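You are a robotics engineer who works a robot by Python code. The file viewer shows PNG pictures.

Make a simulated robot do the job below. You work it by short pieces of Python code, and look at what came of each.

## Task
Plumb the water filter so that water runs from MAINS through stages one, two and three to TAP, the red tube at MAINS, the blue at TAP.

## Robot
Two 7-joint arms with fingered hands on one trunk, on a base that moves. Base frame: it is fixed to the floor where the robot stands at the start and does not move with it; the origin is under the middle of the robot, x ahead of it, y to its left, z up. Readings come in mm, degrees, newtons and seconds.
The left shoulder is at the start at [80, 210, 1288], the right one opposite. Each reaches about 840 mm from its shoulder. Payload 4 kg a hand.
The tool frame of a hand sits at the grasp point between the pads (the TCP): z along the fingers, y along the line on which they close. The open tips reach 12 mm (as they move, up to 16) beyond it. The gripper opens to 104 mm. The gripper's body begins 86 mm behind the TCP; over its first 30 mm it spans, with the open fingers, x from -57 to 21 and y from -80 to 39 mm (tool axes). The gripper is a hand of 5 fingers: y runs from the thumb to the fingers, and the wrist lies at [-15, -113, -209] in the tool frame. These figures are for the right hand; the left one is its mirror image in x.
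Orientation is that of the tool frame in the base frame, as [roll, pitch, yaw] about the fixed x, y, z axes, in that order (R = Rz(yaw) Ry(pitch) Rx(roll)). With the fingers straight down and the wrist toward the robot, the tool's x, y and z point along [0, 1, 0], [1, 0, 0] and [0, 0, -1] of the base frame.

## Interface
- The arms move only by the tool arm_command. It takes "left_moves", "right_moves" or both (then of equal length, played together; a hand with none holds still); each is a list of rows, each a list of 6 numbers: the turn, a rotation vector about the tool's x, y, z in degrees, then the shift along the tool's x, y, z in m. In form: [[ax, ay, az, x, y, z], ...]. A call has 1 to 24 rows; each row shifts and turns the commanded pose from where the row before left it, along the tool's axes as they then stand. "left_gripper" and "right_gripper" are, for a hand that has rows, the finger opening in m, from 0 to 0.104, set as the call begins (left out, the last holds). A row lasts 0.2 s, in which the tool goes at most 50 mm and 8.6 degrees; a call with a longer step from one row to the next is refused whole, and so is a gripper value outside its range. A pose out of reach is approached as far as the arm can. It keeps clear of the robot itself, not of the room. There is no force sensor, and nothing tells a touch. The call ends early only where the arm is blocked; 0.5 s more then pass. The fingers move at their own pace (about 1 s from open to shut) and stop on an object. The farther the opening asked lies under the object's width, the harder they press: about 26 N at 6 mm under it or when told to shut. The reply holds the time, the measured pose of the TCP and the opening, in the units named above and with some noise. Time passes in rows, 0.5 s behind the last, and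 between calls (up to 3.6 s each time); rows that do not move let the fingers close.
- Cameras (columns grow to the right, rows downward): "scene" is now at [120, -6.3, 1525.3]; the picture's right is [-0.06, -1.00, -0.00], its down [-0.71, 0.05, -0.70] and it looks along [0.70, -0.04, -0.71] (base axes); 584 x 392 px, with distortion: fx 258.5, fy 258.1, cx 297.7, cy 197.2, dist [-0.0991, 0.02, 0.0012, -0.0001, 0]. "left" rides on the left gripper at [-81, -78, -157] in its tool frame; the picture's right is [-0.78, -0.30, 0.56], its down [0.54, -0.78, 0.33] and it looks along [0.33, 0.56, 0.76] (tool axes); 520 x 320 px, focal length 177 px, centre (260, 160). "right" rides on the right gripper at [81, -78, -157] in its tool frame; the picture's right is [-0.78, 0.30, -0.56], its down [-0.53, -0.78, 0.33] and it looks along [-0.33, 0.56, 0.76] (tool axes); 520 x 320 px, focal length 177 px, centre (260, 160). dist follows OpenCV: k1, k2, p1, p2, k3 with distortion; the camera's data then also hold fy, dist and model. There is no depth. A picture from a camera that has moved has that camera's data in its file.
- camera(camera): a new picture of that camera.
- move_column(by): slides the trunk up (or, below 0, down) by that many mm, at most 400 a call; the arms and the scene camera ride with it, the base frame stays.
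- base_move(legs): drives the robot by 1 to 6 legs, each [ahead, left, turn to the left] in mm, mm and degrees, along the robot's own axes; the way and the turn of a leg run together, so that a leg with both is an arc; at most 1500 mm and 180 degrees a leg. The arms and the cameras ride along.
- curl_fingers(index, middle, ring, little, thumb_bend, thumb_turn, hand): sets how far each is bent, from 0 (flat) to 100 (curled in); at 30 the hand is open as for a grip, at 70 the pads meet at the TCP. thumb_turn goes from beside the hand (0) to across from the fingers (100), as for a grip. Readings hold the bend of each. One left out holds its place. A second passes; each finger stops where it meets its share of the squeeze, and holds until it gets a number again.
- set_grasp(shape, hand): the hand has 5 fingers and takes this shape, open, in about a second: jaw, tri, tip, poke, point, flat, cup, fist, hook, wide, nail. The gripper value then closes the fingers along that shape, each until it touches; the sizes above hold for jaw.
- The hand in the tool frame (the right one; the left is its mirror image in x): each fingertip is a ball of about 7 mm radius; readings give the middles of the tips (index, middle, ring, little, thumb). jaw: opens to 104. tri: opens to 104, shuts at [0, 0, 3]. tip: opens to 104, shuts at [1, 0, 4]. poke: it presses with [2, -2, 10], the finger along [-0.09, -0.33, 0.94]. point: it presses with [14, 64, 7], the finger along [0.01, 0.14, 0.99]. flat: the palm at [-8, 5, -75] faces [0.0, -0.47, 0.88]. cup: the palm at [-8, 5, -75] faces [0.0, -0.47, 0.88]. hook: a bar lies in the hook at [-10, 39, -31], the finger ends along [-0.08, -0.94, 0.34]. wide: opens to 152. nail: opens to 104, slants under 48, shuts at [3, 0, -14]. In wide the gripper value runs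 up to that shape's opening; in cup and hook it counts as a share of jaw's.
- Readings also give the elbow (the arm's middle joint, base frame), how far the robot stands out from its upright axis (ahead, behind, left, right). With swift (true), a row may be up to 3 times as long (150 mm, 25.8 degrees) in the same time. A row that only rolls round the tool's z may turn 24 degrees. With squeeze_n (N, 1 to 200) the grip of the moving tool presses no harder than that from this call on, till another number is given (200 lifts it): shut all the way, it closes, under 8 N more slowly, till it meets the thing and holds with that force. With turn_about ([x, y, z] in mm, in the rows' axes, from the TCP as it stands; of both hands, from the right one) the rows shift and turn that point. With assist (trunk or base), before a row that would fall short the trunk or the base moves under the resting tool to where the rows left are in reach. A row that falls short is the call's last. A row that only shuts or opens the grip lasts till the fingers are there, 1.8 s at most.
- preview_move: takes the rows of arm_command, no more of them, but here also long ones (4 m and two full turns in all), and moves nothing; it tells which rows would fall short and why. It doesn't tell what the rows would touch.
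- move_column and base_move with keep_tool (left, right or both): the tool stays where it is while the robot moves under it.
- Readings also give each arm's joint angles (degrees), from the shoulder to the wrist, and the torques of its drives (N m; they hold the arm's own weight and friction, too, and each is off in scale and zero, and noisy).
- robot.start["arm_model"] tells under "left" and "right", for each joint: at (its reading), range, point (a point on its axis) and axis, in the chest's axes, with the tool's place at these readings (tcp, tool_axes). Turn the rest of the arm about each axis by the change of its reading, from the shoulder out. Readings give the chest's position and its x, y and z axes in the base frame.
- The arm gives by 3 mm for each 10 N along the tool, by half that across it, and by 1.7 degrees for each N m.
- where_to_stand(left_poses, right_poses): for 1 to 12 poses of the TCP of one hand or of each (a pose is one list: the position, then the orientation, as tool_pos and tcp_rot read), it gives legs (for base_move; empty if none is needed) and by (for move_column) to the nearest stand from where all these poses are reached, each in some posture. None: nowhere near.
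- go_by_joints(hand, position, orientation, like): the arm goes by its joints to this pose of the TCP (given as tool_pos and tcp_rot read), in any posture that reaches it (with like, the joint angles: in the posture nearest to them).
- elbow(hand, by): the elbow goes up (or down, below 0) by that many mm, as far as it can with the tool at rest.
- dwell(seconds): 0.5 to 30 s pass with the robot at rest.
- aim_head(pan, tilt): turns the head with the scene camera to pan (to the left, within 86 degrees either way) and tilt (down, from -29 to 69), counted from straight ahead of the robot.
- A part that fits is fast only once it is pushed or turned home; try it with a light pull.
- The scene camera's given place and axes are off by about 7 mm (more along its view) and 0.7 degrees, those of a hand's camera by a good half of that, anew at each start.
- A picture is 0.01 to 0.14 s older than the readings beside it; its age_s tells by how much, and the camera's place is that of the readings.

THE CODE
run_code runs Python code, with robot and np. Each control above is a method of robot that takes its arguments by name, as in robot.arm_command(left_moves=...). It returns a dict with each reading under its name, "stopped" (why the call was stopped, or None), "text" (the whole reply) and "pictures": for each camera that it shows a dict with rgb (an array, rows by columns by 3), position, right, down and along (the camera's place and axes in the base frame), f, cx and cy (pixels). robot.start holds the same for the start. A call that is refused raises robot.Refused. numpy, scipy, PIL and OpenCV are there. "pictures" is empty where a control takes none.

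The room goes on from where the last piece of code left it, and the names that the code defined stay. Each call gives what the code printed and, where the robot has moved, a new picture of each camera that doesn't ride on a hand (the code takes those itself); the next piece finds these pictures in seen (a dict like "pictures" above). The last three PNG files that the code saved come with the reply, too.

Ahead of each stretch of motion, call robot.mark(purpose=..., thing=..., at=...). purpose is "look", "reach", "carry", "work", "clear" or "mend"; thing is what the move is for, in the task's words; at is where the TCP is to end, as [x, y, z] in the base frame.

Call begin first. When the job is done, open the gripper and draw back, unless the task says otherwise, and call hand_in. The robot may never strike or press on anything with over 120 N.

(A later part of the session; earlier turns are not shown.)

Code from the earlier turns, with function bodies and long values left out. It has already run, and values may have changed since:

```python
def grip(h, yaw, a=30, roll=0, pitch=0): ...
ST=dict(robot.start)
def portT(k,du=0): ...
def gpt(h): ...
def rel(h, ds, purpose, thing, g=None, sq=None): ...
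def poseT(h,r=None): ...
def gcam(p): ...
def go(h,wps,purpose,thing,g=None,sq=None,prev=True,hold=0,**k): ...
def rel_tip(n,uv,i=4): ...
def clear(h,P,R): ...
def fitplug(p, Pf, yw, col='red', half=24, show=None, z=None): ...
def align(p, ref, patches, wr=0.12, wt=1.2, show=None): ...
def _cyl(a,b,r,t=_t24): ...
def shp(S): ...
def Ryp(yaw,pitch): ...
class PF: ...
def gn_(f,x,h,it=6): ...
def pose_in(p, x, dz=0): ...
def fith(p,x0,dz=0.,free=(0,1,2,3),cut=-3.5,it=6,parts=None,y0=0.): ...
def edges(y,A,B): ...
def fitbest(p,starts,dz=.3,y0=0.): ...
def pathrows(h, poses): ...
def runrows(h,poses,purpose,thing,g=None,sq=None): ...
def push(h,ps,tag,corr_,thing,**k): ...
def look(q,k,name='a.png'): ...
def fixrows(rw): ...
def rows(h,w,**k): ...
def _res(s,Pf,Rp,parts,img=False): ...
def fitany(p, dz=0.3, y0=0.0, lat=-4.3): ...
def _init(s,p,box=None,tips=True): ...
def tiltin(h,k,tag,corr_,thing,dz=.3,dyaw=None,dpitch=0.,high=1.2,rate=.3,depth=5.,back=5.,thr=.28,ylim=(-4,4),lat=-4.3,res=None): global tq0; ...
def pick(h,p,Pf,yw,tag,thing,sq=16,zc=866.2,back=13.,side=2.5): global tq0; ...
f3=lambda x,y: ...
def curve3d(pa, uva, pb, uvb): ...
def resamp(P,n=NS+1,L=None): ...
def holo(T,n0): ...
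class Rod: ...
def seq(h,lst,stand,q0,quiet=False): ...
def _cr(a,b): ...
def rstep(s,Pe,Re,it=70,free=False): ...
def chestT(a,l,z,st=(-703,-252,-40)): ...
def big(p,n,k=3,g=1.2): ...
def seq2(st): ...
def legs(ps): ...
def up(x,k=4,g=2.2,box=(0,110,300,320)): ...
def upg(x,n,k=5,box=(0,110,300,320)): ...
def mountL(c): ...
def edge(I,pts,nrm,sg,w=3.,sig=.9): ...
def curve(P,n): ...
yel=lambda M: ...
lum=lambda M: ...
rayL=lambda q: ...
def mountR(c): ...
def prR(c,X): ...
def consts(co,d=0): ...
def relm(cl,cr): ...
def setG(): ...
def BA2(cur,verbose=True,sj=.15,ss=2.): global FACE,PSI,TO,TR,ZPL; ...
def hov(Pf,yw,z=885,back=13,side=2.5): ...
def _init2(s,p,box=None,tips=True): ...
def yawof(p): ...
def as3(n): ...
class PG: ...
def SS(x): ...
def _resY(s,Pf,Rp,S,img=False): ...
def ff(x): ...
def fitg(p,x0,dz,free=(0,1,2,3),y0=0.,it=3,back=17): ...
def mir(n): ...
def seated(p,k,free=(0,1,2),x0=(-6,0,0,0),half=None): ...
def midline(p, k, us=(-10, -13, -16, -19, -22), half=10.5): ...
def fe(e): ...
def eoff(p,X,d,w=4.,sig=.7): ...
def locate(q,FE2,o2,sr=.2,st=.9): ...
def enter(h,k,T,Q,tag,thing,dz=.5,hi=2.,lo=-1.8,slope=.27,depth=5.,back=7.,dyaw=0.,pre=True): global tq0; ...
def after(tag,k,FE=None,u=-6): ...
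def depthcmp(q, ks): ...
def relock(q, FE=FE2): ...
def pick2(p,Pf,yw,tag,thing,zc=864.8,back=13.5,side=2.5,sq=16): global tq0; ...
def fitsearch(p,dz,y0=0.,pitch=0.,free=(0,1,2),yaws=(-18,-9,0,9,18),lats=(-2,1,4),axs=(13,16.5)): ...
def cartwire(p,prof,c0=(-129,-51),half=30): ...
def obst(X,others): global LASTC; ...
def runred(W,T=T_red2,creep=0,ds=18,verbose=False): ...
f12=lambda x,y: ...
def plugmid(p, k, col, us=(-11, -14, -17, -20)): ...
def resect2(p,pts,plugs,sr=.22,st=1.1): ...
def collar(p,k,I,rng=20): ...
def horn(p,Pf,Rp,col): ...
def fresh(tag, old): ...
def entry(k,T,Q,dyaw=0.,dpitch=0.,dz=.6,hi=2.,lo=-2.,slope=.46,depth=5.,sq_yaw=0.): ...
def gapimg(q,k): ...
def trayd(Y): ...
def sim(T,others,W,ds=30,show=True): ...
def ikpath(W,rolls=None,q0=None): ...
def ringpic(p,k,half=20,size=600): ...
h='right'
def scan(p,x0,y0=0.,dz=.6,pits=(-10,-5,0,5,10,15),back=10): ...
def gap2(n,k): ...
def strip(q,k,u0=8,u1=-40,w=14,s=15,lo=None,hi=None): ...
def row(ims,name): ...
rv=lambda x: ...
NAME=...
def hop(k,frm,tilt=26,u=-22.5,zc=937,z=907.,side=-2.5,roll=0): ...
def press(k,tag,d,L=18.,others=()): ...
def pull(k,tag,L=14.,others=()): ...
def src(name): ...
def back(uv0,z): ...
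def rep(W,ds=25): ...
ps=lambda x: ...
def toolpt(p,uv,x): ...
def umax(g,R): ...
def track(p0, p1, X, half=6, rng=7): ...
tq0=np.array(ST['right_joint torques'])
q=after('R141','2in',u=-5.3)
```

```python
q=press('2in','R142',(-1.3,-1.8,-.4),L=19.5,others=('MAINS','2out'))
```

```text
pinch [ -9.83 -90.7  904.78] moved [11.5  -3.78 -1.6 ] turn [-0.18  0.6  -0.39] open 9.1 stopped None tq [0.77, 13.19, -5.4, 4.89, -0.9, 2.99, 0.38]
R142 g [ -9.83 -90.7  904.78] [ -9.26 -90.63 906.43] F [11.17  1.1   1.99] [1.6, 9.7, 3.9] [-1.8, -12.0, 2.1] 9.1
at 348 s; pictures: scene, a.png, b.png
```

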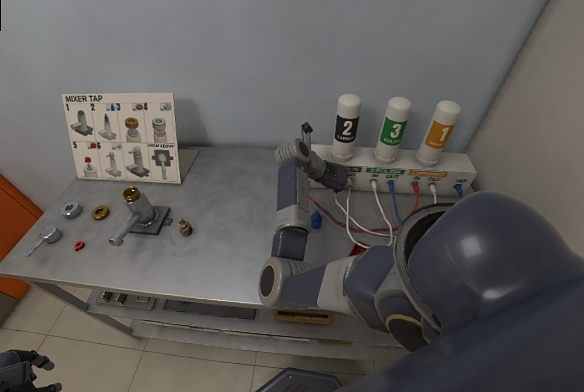

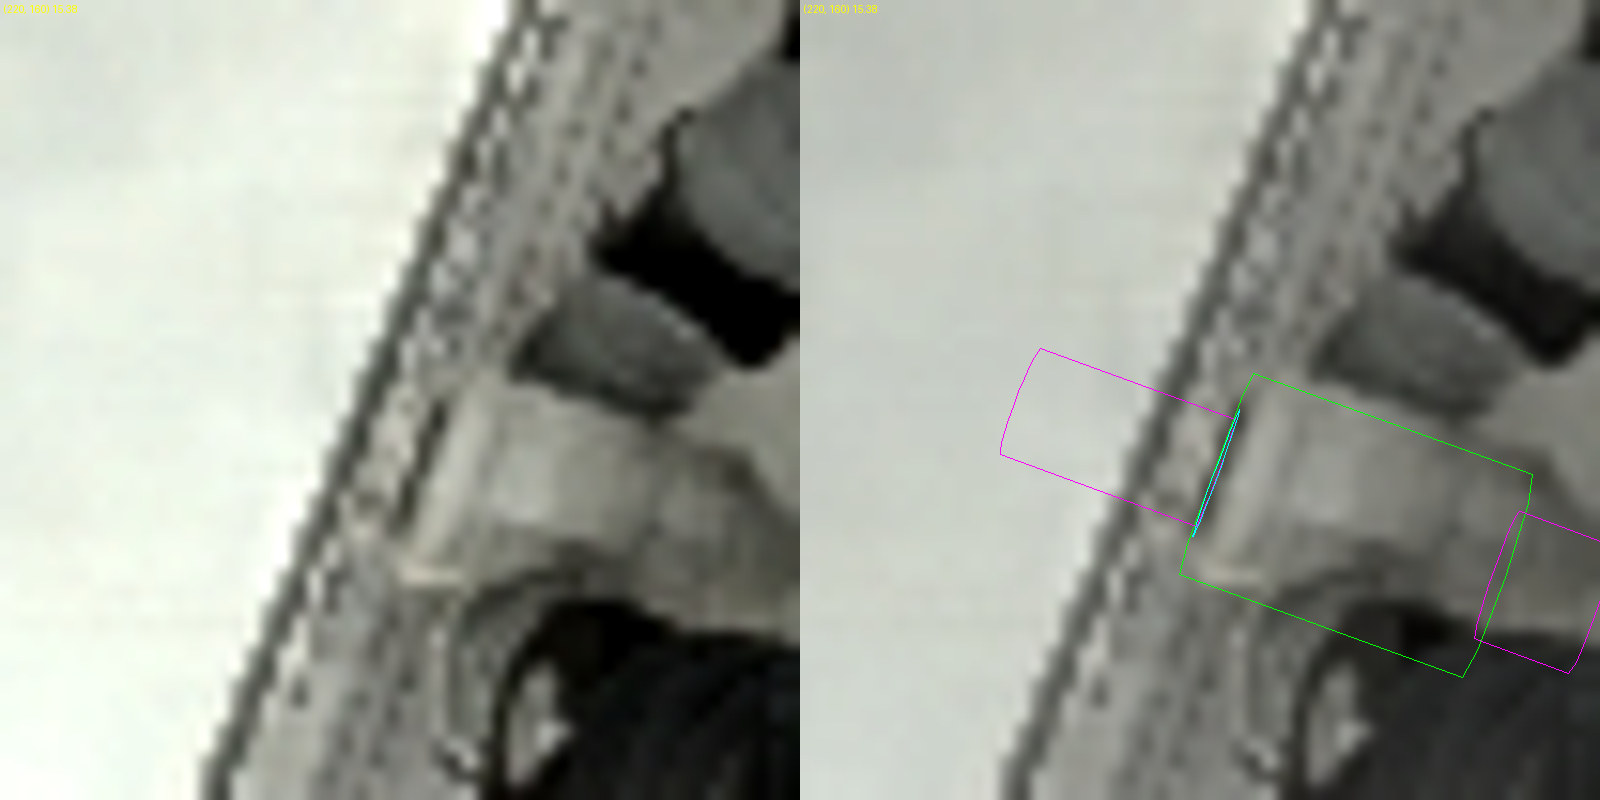

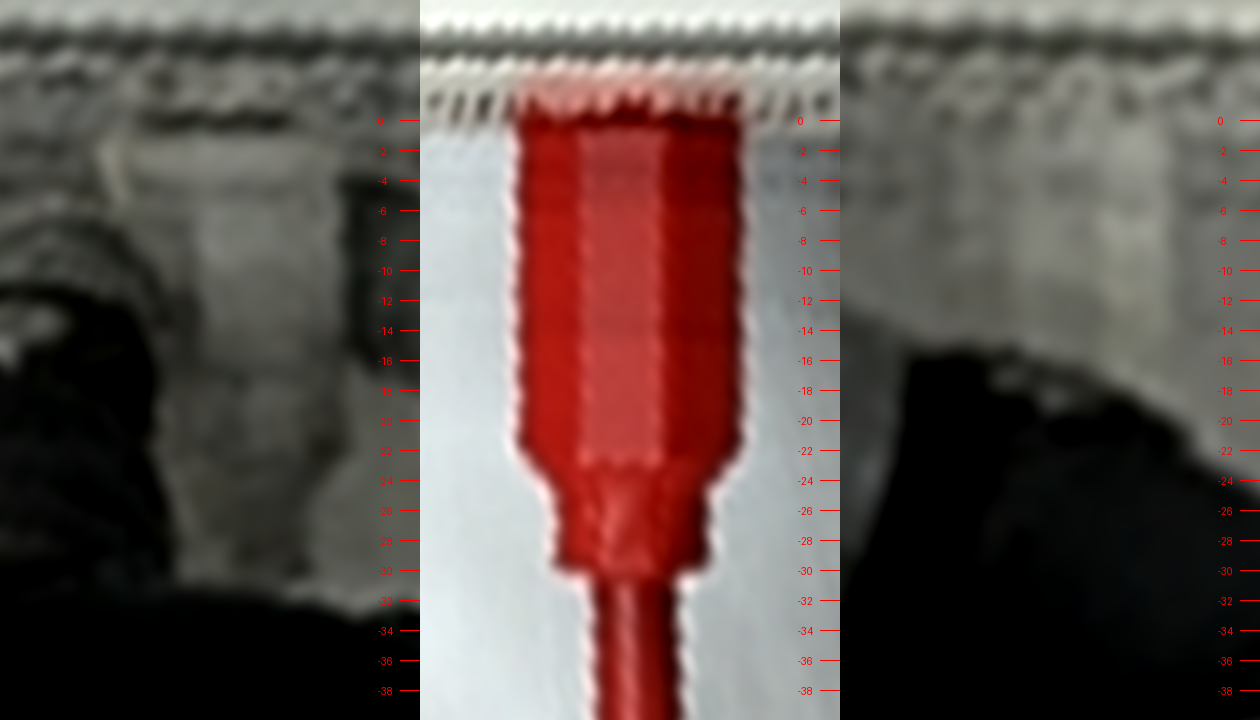

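```python
rel(h,[(2.3,.5,.5),(2,.3,.3)],'work',NAME['2in'])
q=after('R143','2in',u=0.);row([strip(q,j,lo=20,hi=150) for j in('2in','MAINS','2out')],'b.png')
```

```text
pinch [ -7.78 -90.57 905.17] moved [2.06 0.13 0.4 ] turn [0.  0.1 0.1] open 9.0 stopped None tq [1.2, 14.67, -6.24, 5.13, -0.95, 4.11, 0.52]
R143 g [ -7.78 -90.57 905.17] [ -6.7  -92.1  905.64] F [16.1   1.19  2.55] [1.6, 9.7, 3.9] [-3.5, -11.4, 1.8] 9.0
at 349 s; pictures: scene, a.png, b.png
```

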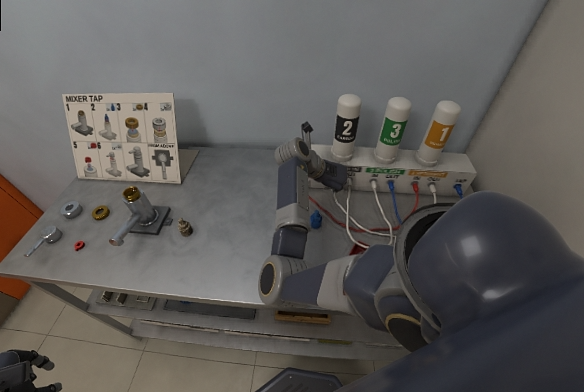

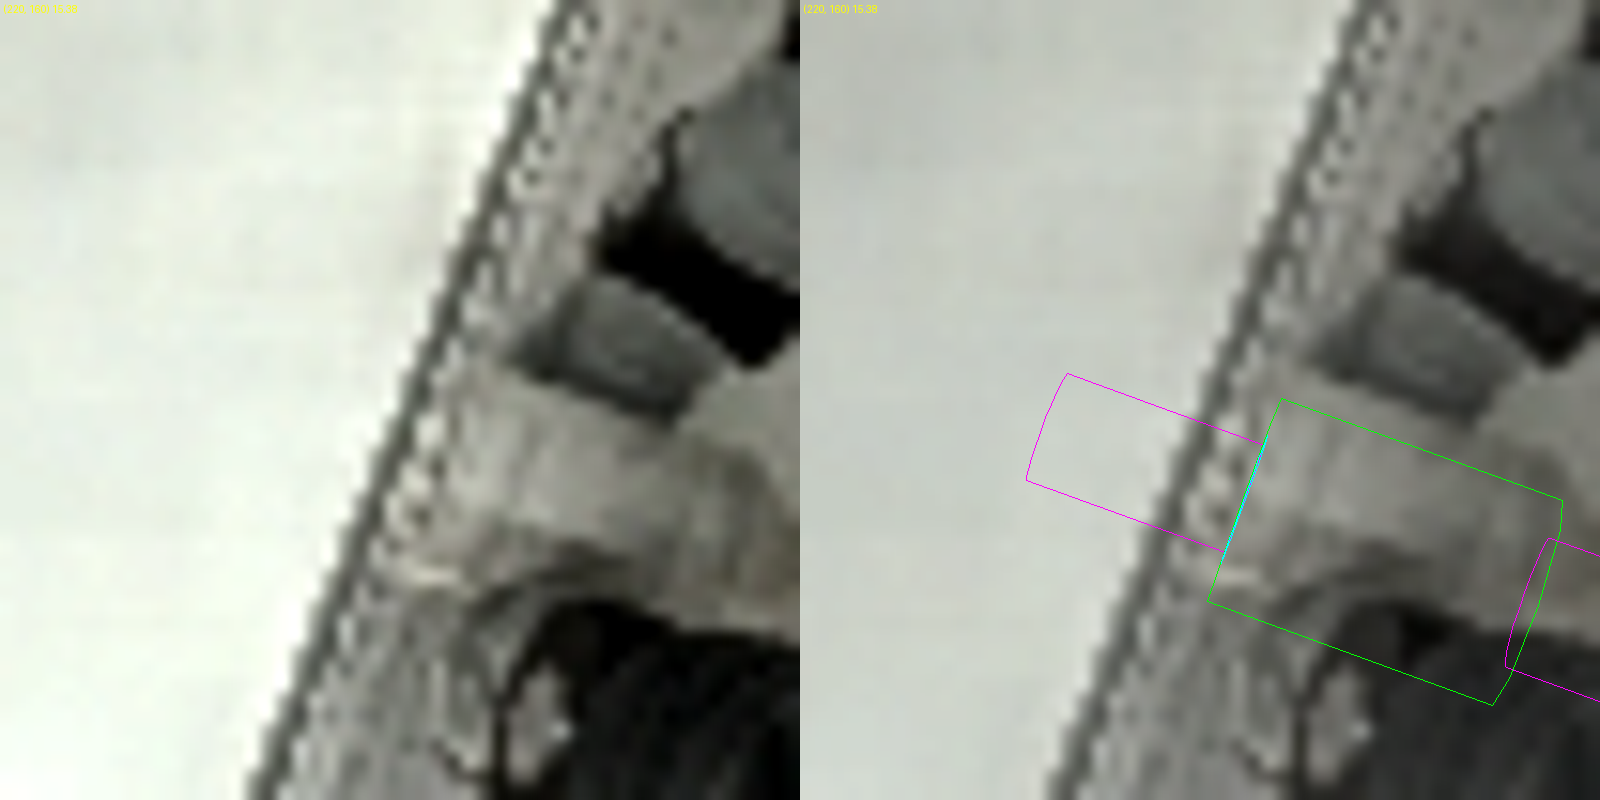

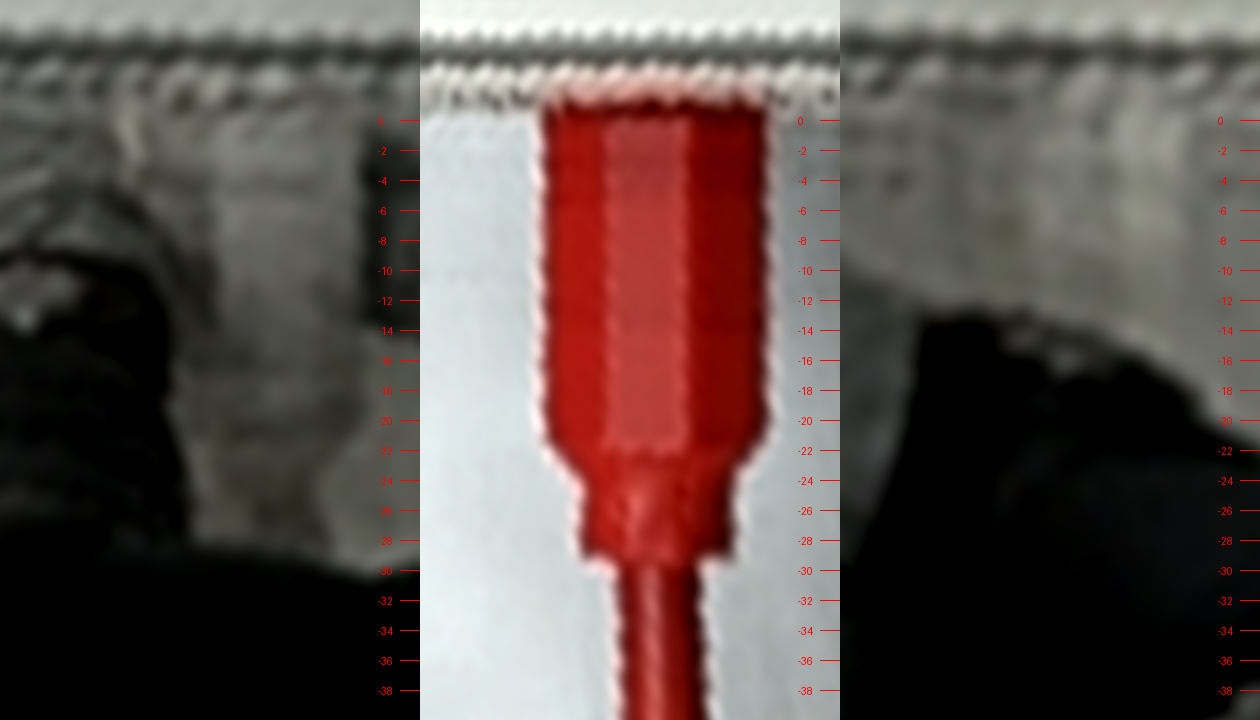

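```python
def hop(k,frm,tilt=26,u=-24.,zc=934,z=907.3,side=-2.5,roll=0):
    rel(h,[(1.5,0,0),(0,0,0)],'clear',NAME[frm],g=27)
    g0=gpt(h);R0=poseT(h)[1];R1=grip(h,0,tilt,roll);v=portT(k)[1]+side;s=np.sign(v-g0[1])
    go(h,[(g0+[-4,0,15],R0,15),(np.array([-26,g0[1]+s*13,zc]),R1,22),(np.array([-26,v-s*12,zc]),R1,40),(np.array([u-.5,v,z+14]),R1,18),(np.array([u,v,z]),R1,10)],'reach',NAME[k],wmax=8.4,ease=False)
q=pull('2in','R144',L=14.5,others=('MAINS','2out','3in'))
```

```text
pinch [-12.05 -88.72 904.3 ] moved [-4.33  1.82 -0.9 ] turn [ 0.09 -0.6   0.34] open 8.3 stopped None tq [-0.85, 10.05, -3.13, 5.3, -1.12, -0.1, 0.0]
R144 g [-12.05 -88.72 904.3 ] [-12.03 -89.02 906.12] F [-3.79  0.83  3.21] [1.6, 9.7, 3.9] [2.1, -12.5, 2.0] 8.3
at 350 s; pictures: scene, a.png, b.png
```

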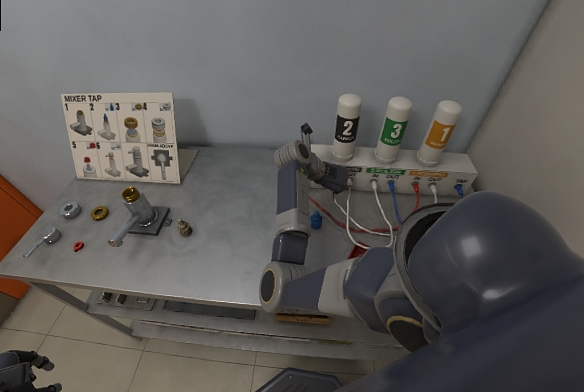

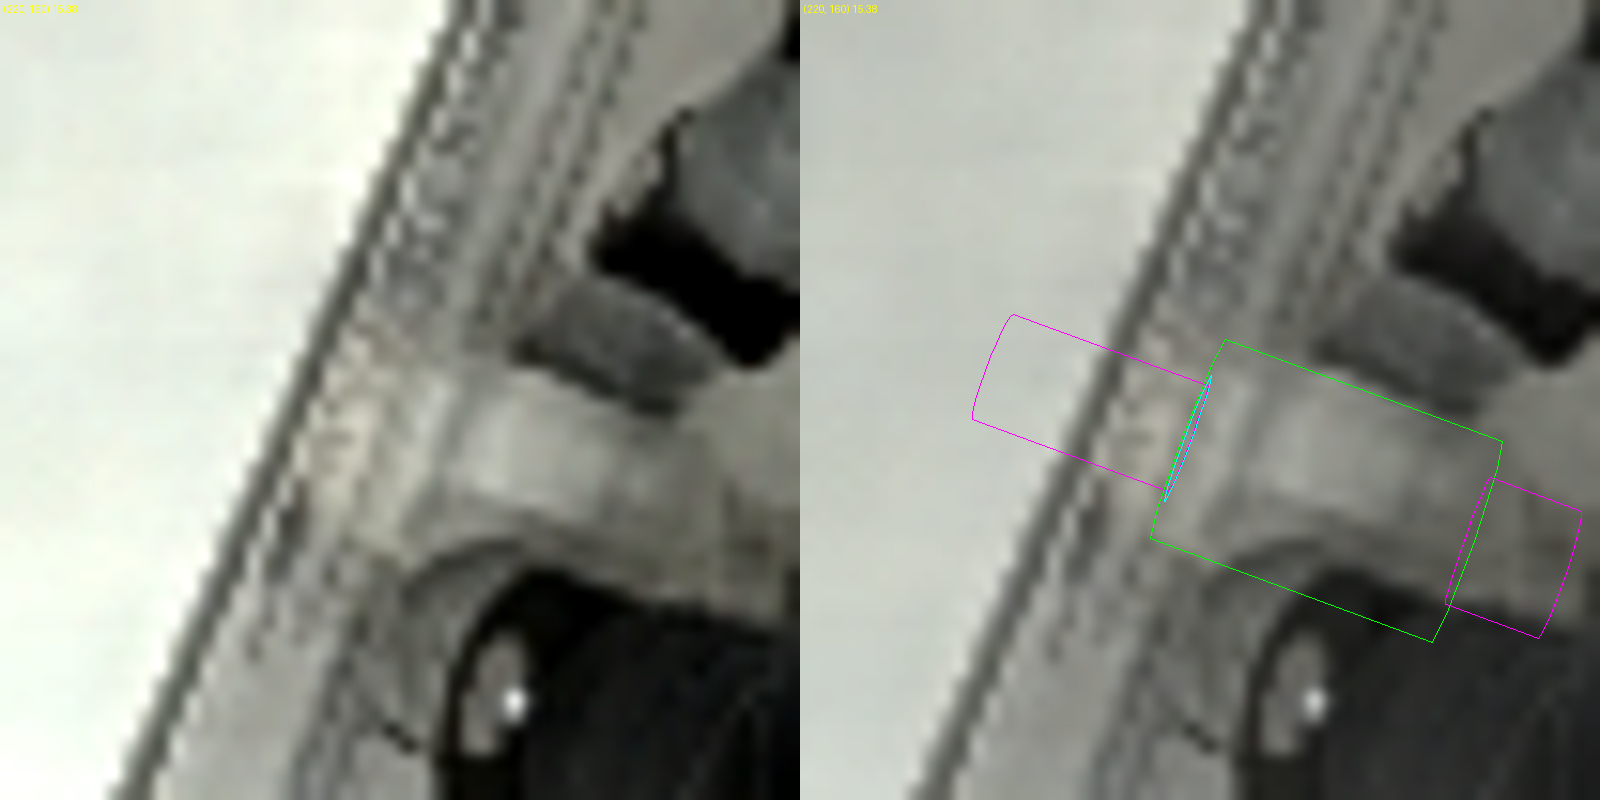

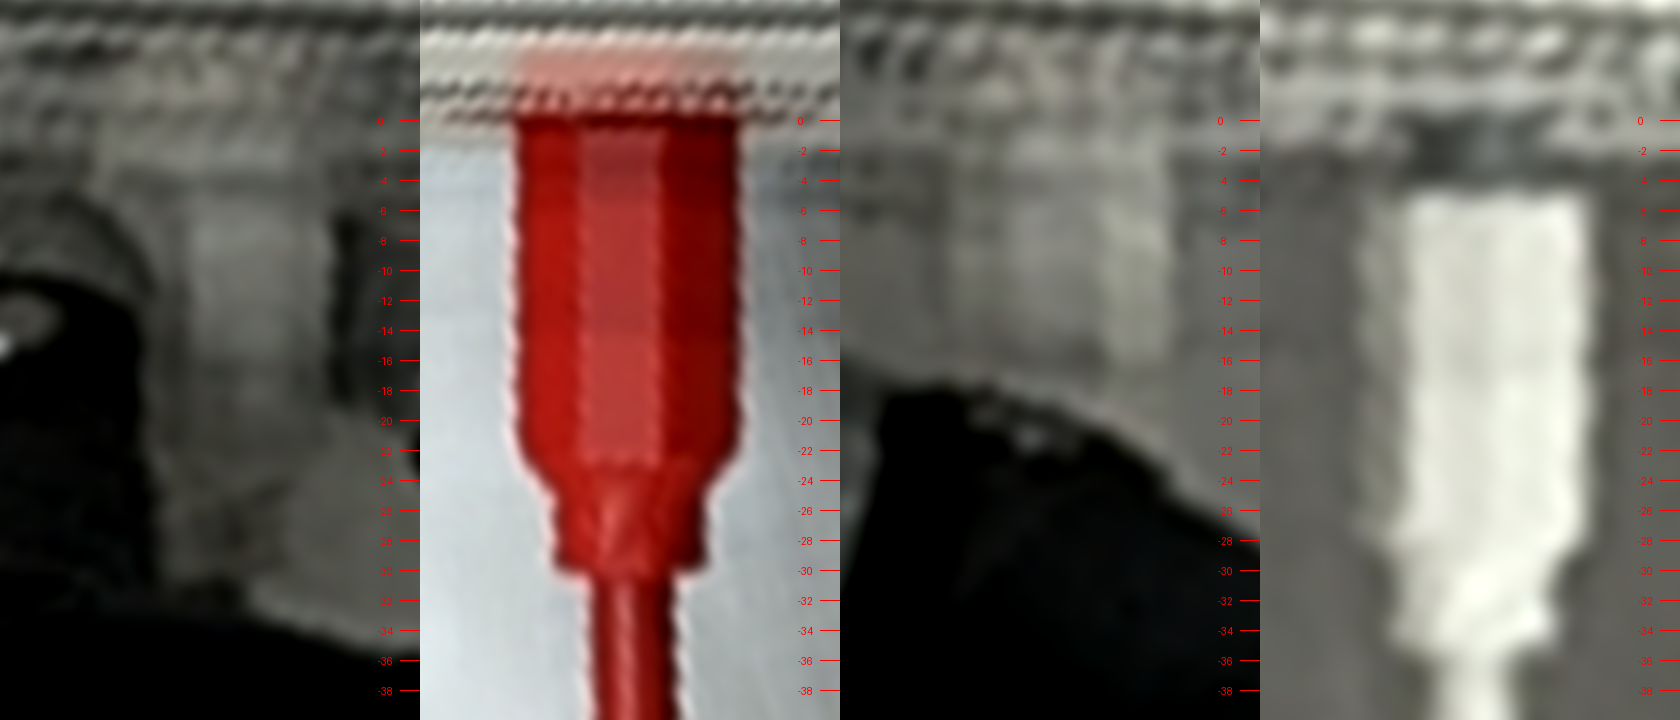

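```python
def look(k,tag,others):
    global tq0
    tq0=np.array(ST['right_joint torques'])
    q=after(tag,k,u=-5);row([strip(q,j,lo=25,hi=150) for j in (k,)+tuple(others)],'b.png');return q
hop('3in','2in');q=look('3in','R145',('2in','2out','3out'))
```

```text
pinch [-14.52 -90.49 907.1 ] moved [-2.47 -1.77  2.8 ] turn [-0. -0.  0.] open 22.7 stopped None tq [0.34, 10.16, -2.98, 3.89, -0.87, 0.42, 0.02]
8 rows; pinch [ -24.32 -222.99  907.48] err [-0.32  1.47  0.18] rot err [ 0.03 -0.02 -0.03] open 28.4 q [-6.5, 35.1, 57.3, 87.1, -61.5, -74.0, 85.2] elb [-406.  -29.  994.]
R145 g [ -24.32 -222.99  907.48] [ -22.07 -224.11  908.26] F [0. 0. 0.] [0.4, 20.7, 4.1] [-0.7, -22.2, 3.7] 28.4
at 353 s; pictures: scene, a.png, b.png
```

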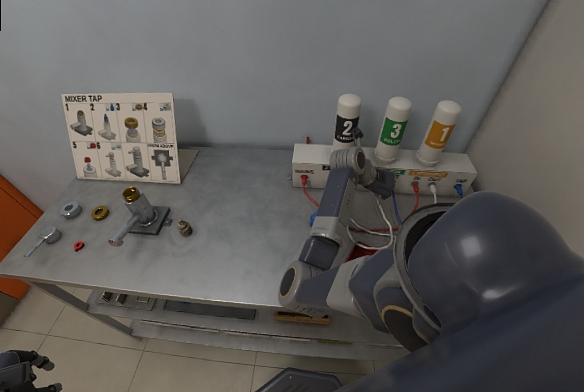

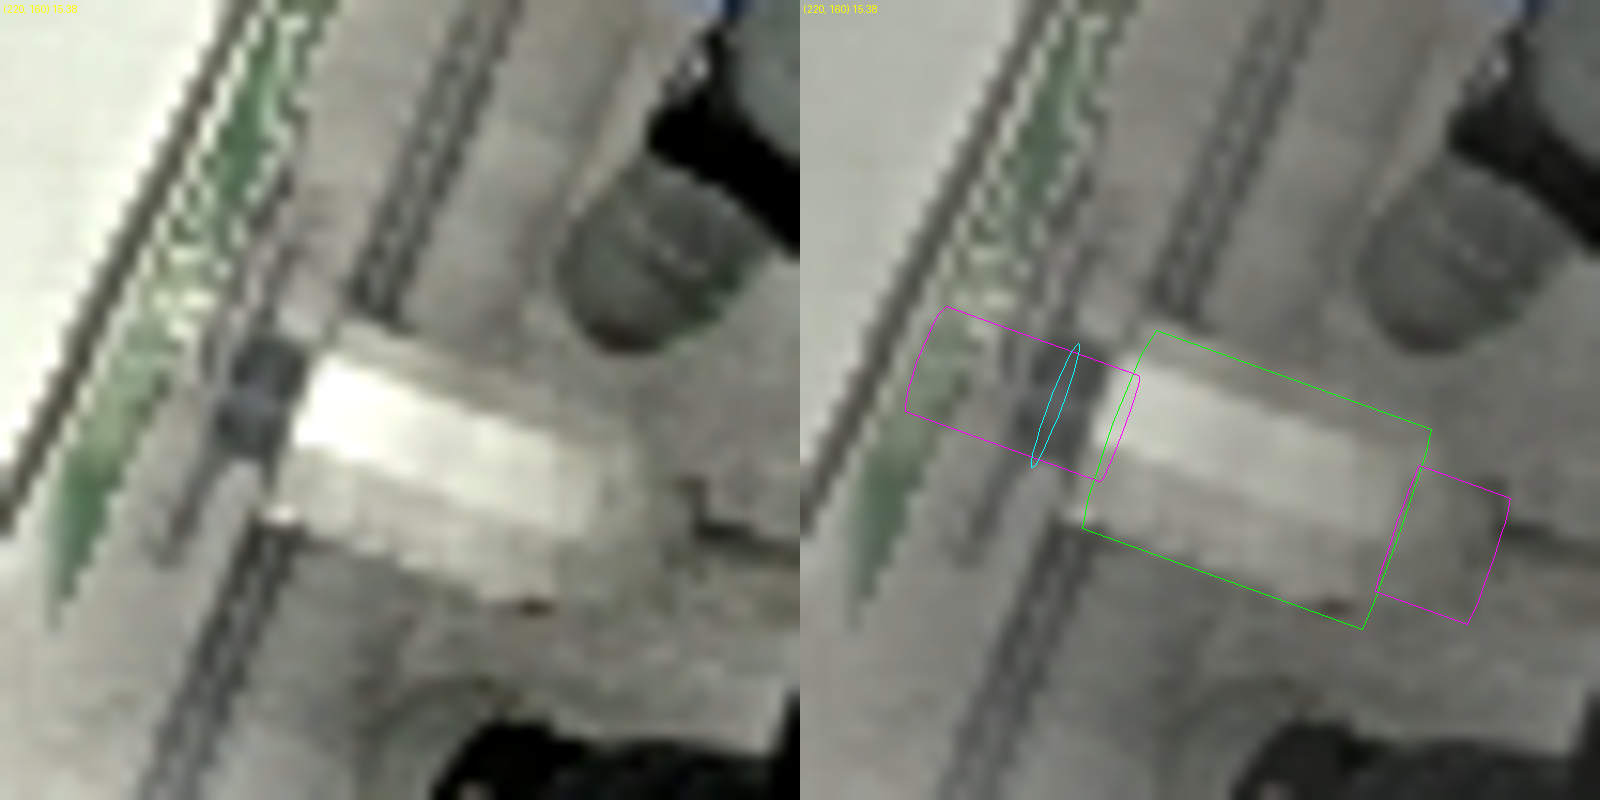

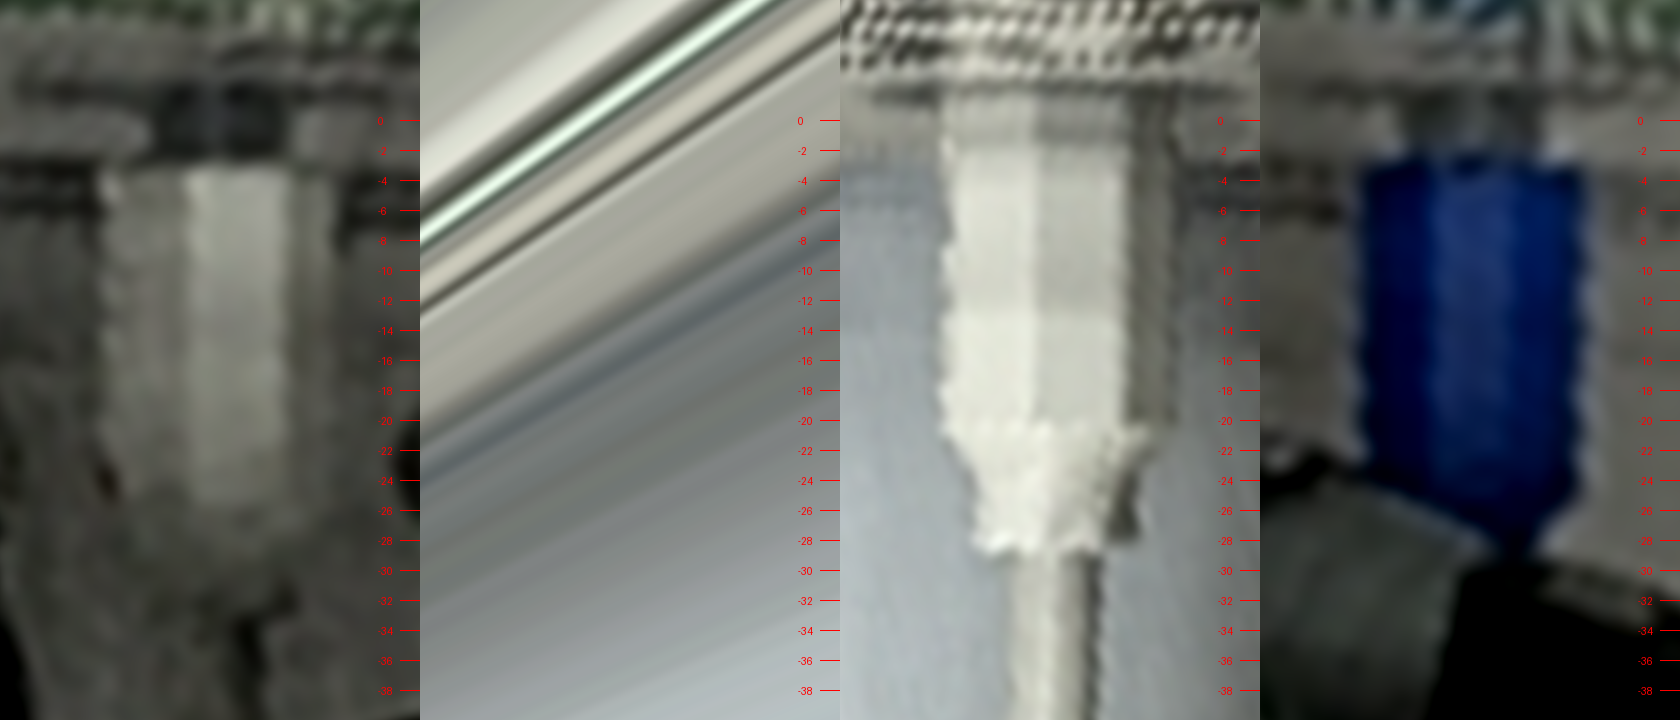

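```python
q=press('3in','R146',(2.5,-.3,-.7),L=18.5,others=('2out','3out'))
```

```text
pinch [  -8.74 -225.86  907.15] moved [15.65 -2.82 -0.3 ] turn [-0.18  0.6  -0.58] open 11.3 stopped None tq [-1.05, 12.23, -6.11, 3.81, 0.69, 3.98, 0.46]
R146 g [  -8.74 -225.86  907.15] [  -8.36 -224.87  908.09] F [16.55  0.23 -0.96] [1.1, 11.0, 4.5] [-3.7, -12.7, 1.6] 11.3
at 356 s; pictures: scene, a.png, b.png
```

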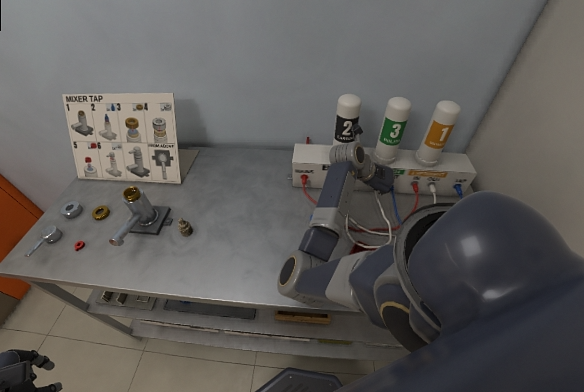

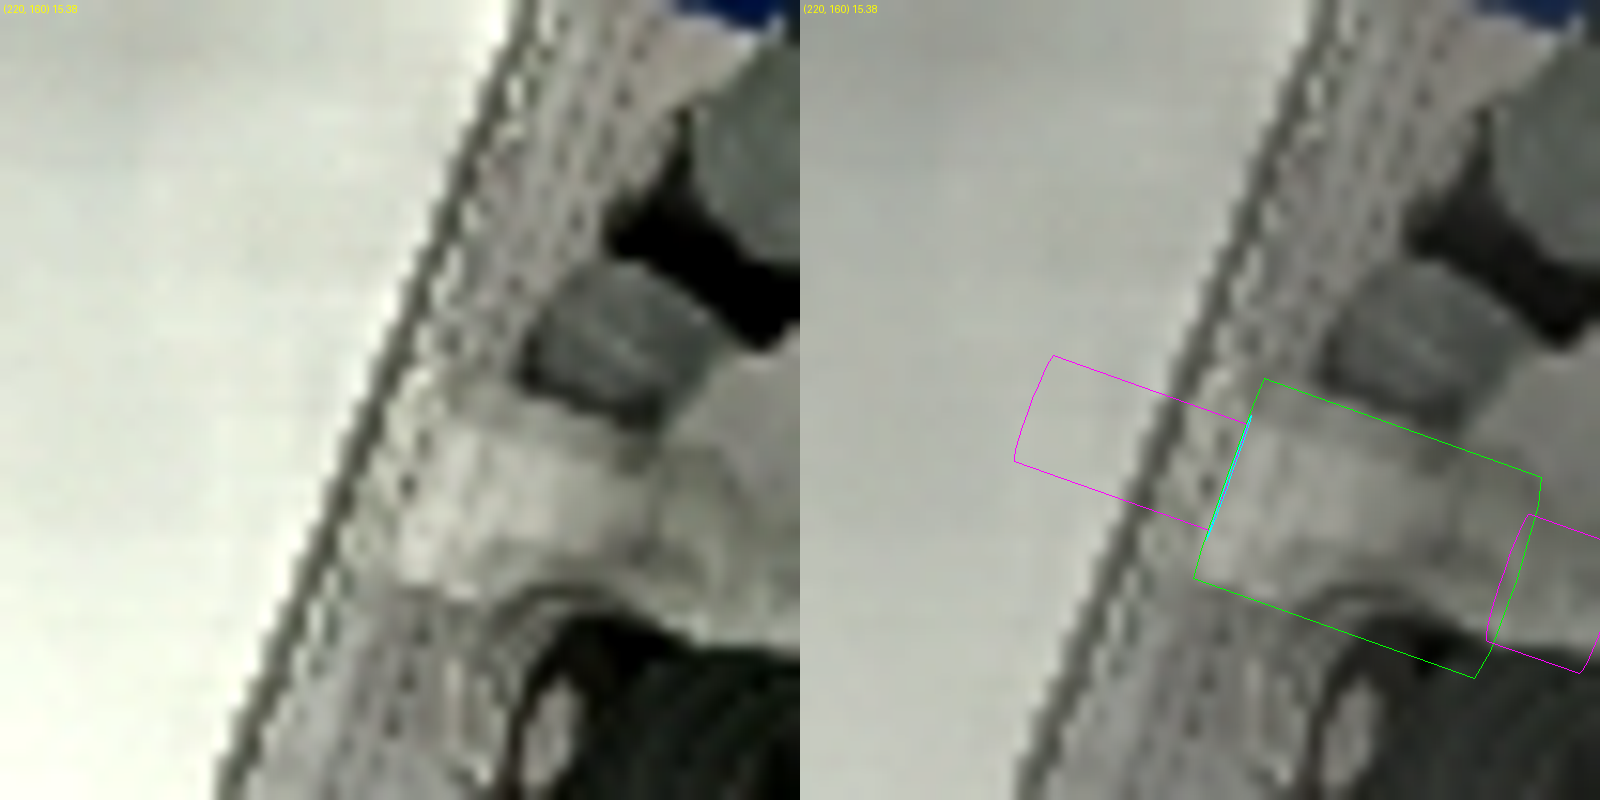

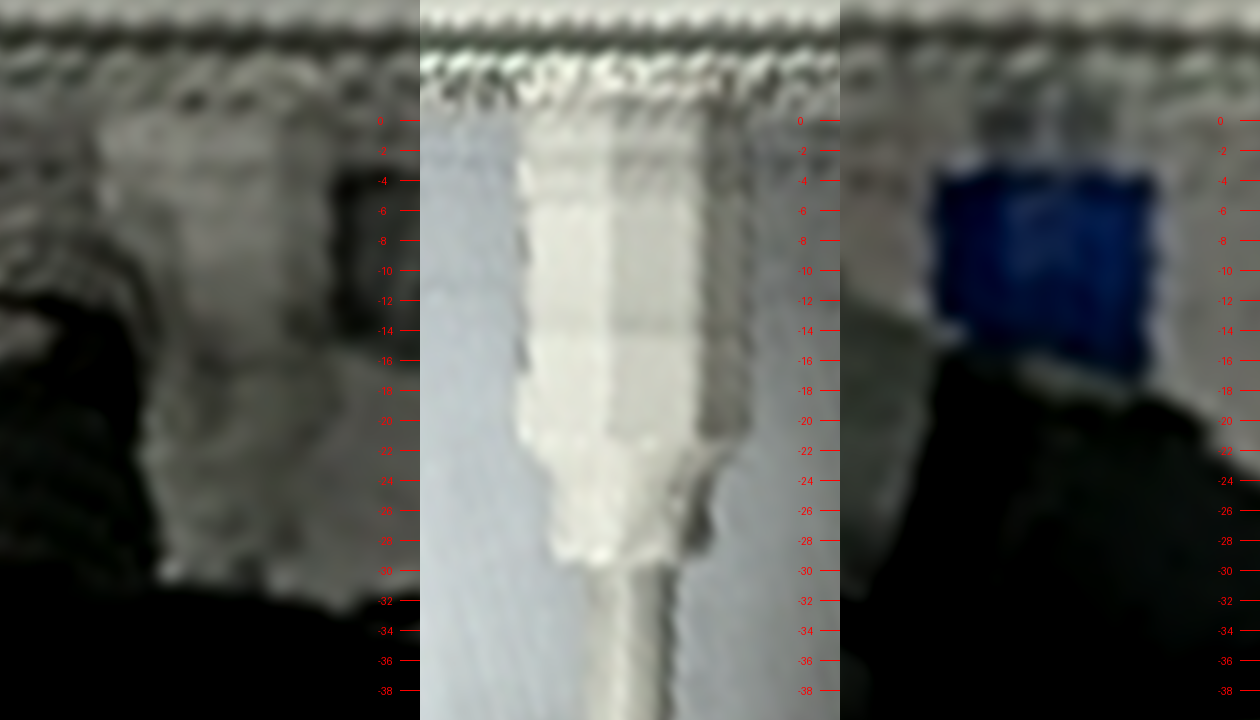

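```python
q=pull('3in','R147',L=14.,others=('2out','3out'));im1=strip(q,'3in',lo=25,hi=150)
hop('3out','3in',u=-23.);q=look('3out','R148',('3in','2out','1in'))
```

```text
pinch [ -15.09 -223.12  907.58] moved [-6.41  2.71  0.4 ] turn [-0.  -0.5  0.4] open 11.2 stopped None tq [-0.81, 9.21, -3.56, 4.69, -0.67, 0.88, 0.09]
R147 g [ -15.09 -223.12  907.58] [ -14.09 -222.84  906.63] F [0.2  1.03 1.75] [5.3, 12.1, 4.0] [1.7, -13.4, 2.3] 11.2
pinch [ -13.95 -223.62  908.48] moved [ 1.13 -0.51  0.9 ] turn [ 0.  -0.1  0.2] open 29.6 stopped None tq [0.25, 8.6, -2.74, 4.61, -0.61, 0.67, -0.03]
6 rows; pinch [ -23.58 -278.18  905.57] err [-0.58  2.24 -1.73] rot err [-0.14 -0.03 -0.11] open 30.0 q [0.5, 35.0, 59.4, 87.7, -57.2, -69.2, 77.3] elb [-390.  -43.  998.]
R148 g [ -23.58 -278.18  905.57] [ -21.26 -278.95  905.19] F [0. 0. 0.] [-0.3, 20.9, 3.8] [0.7, -21.6, 3.4] 30.0
at 360 s; pictures: scene, a.png, b.png
```

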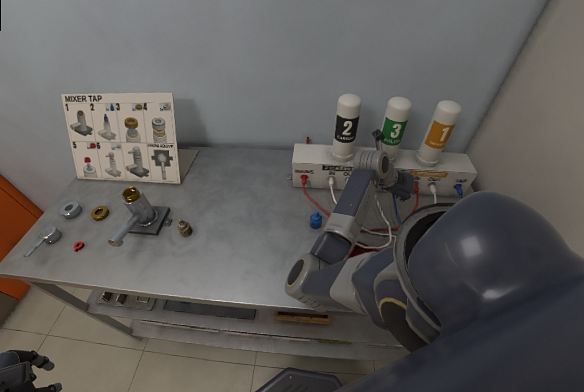

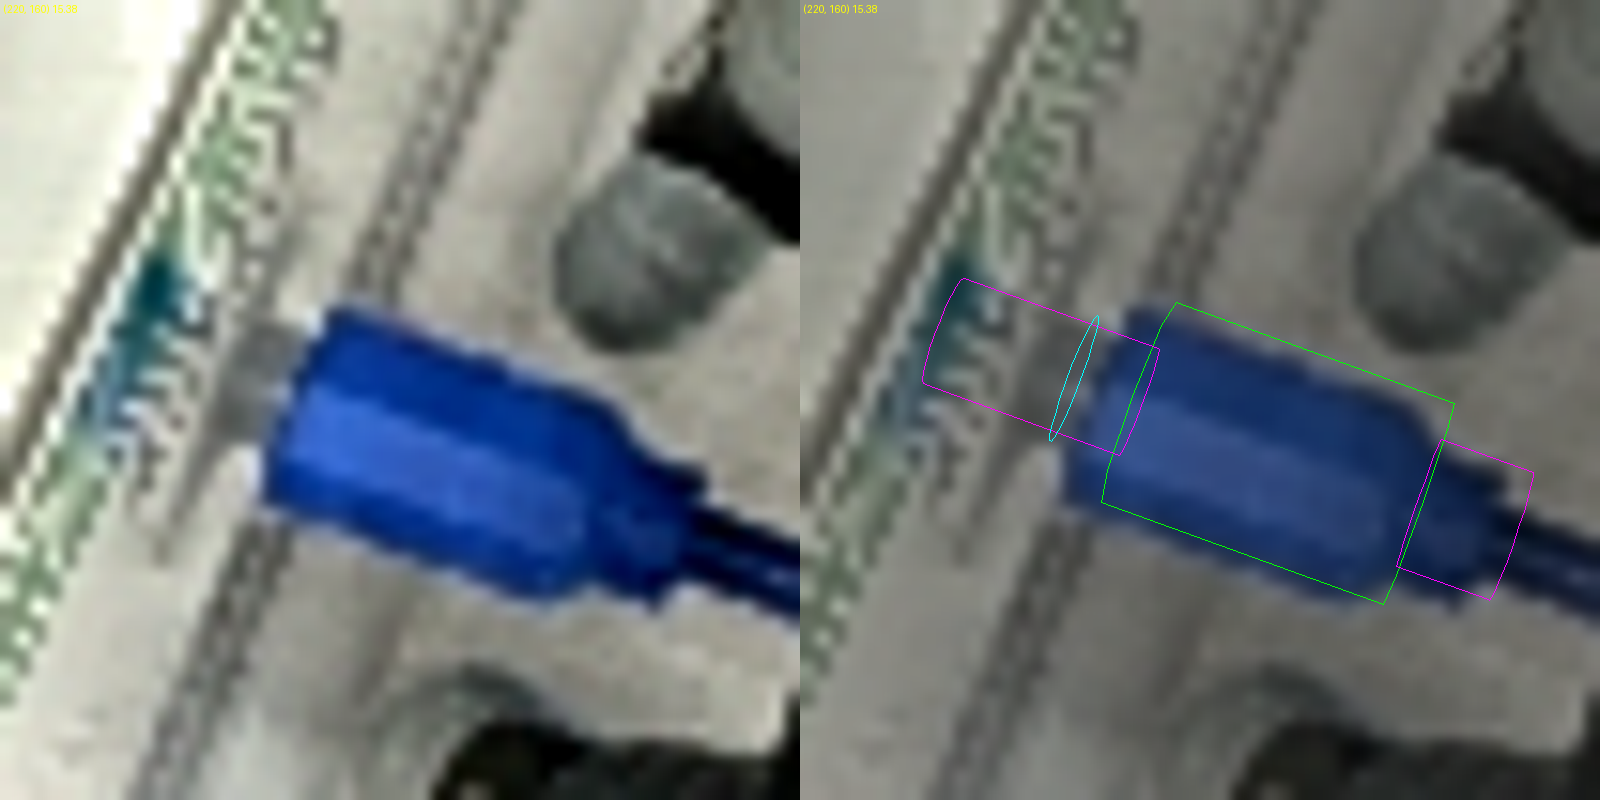

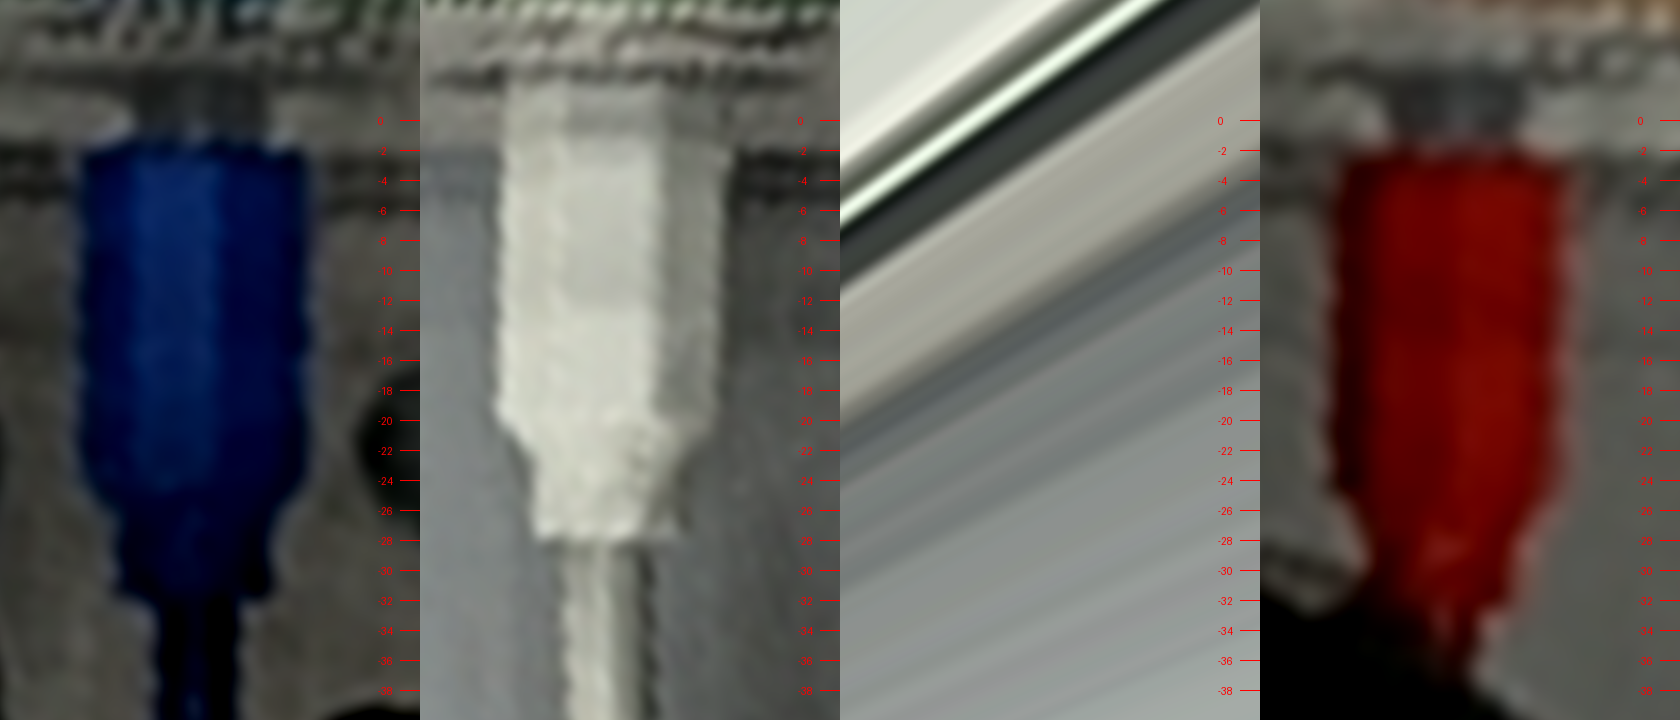

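```python
q=press('3out','R149',(2.2,-1.6,1.8),L=18.,others=('3in','1in'))
```

```text
pinch [ -11.45 -282.19  909.84] moved [12.18 -4.    4.31] turn [ 0.18  0.5  -0.41] open 11.6 stopped None tq [-0.45, 11.92, -5.91, 4.07, 0.57, 4.06, 0.48]
R149 g [ -11.45 -282.19  909.84] [  -9.87 -282.05  909.01] F [16.07 -2.51  0.11] [3.6, 10.2, 3.5] [-4.1, -13.3, 2.4] 11.6
at 362 s; pictures: scene, a.png, b.png
```

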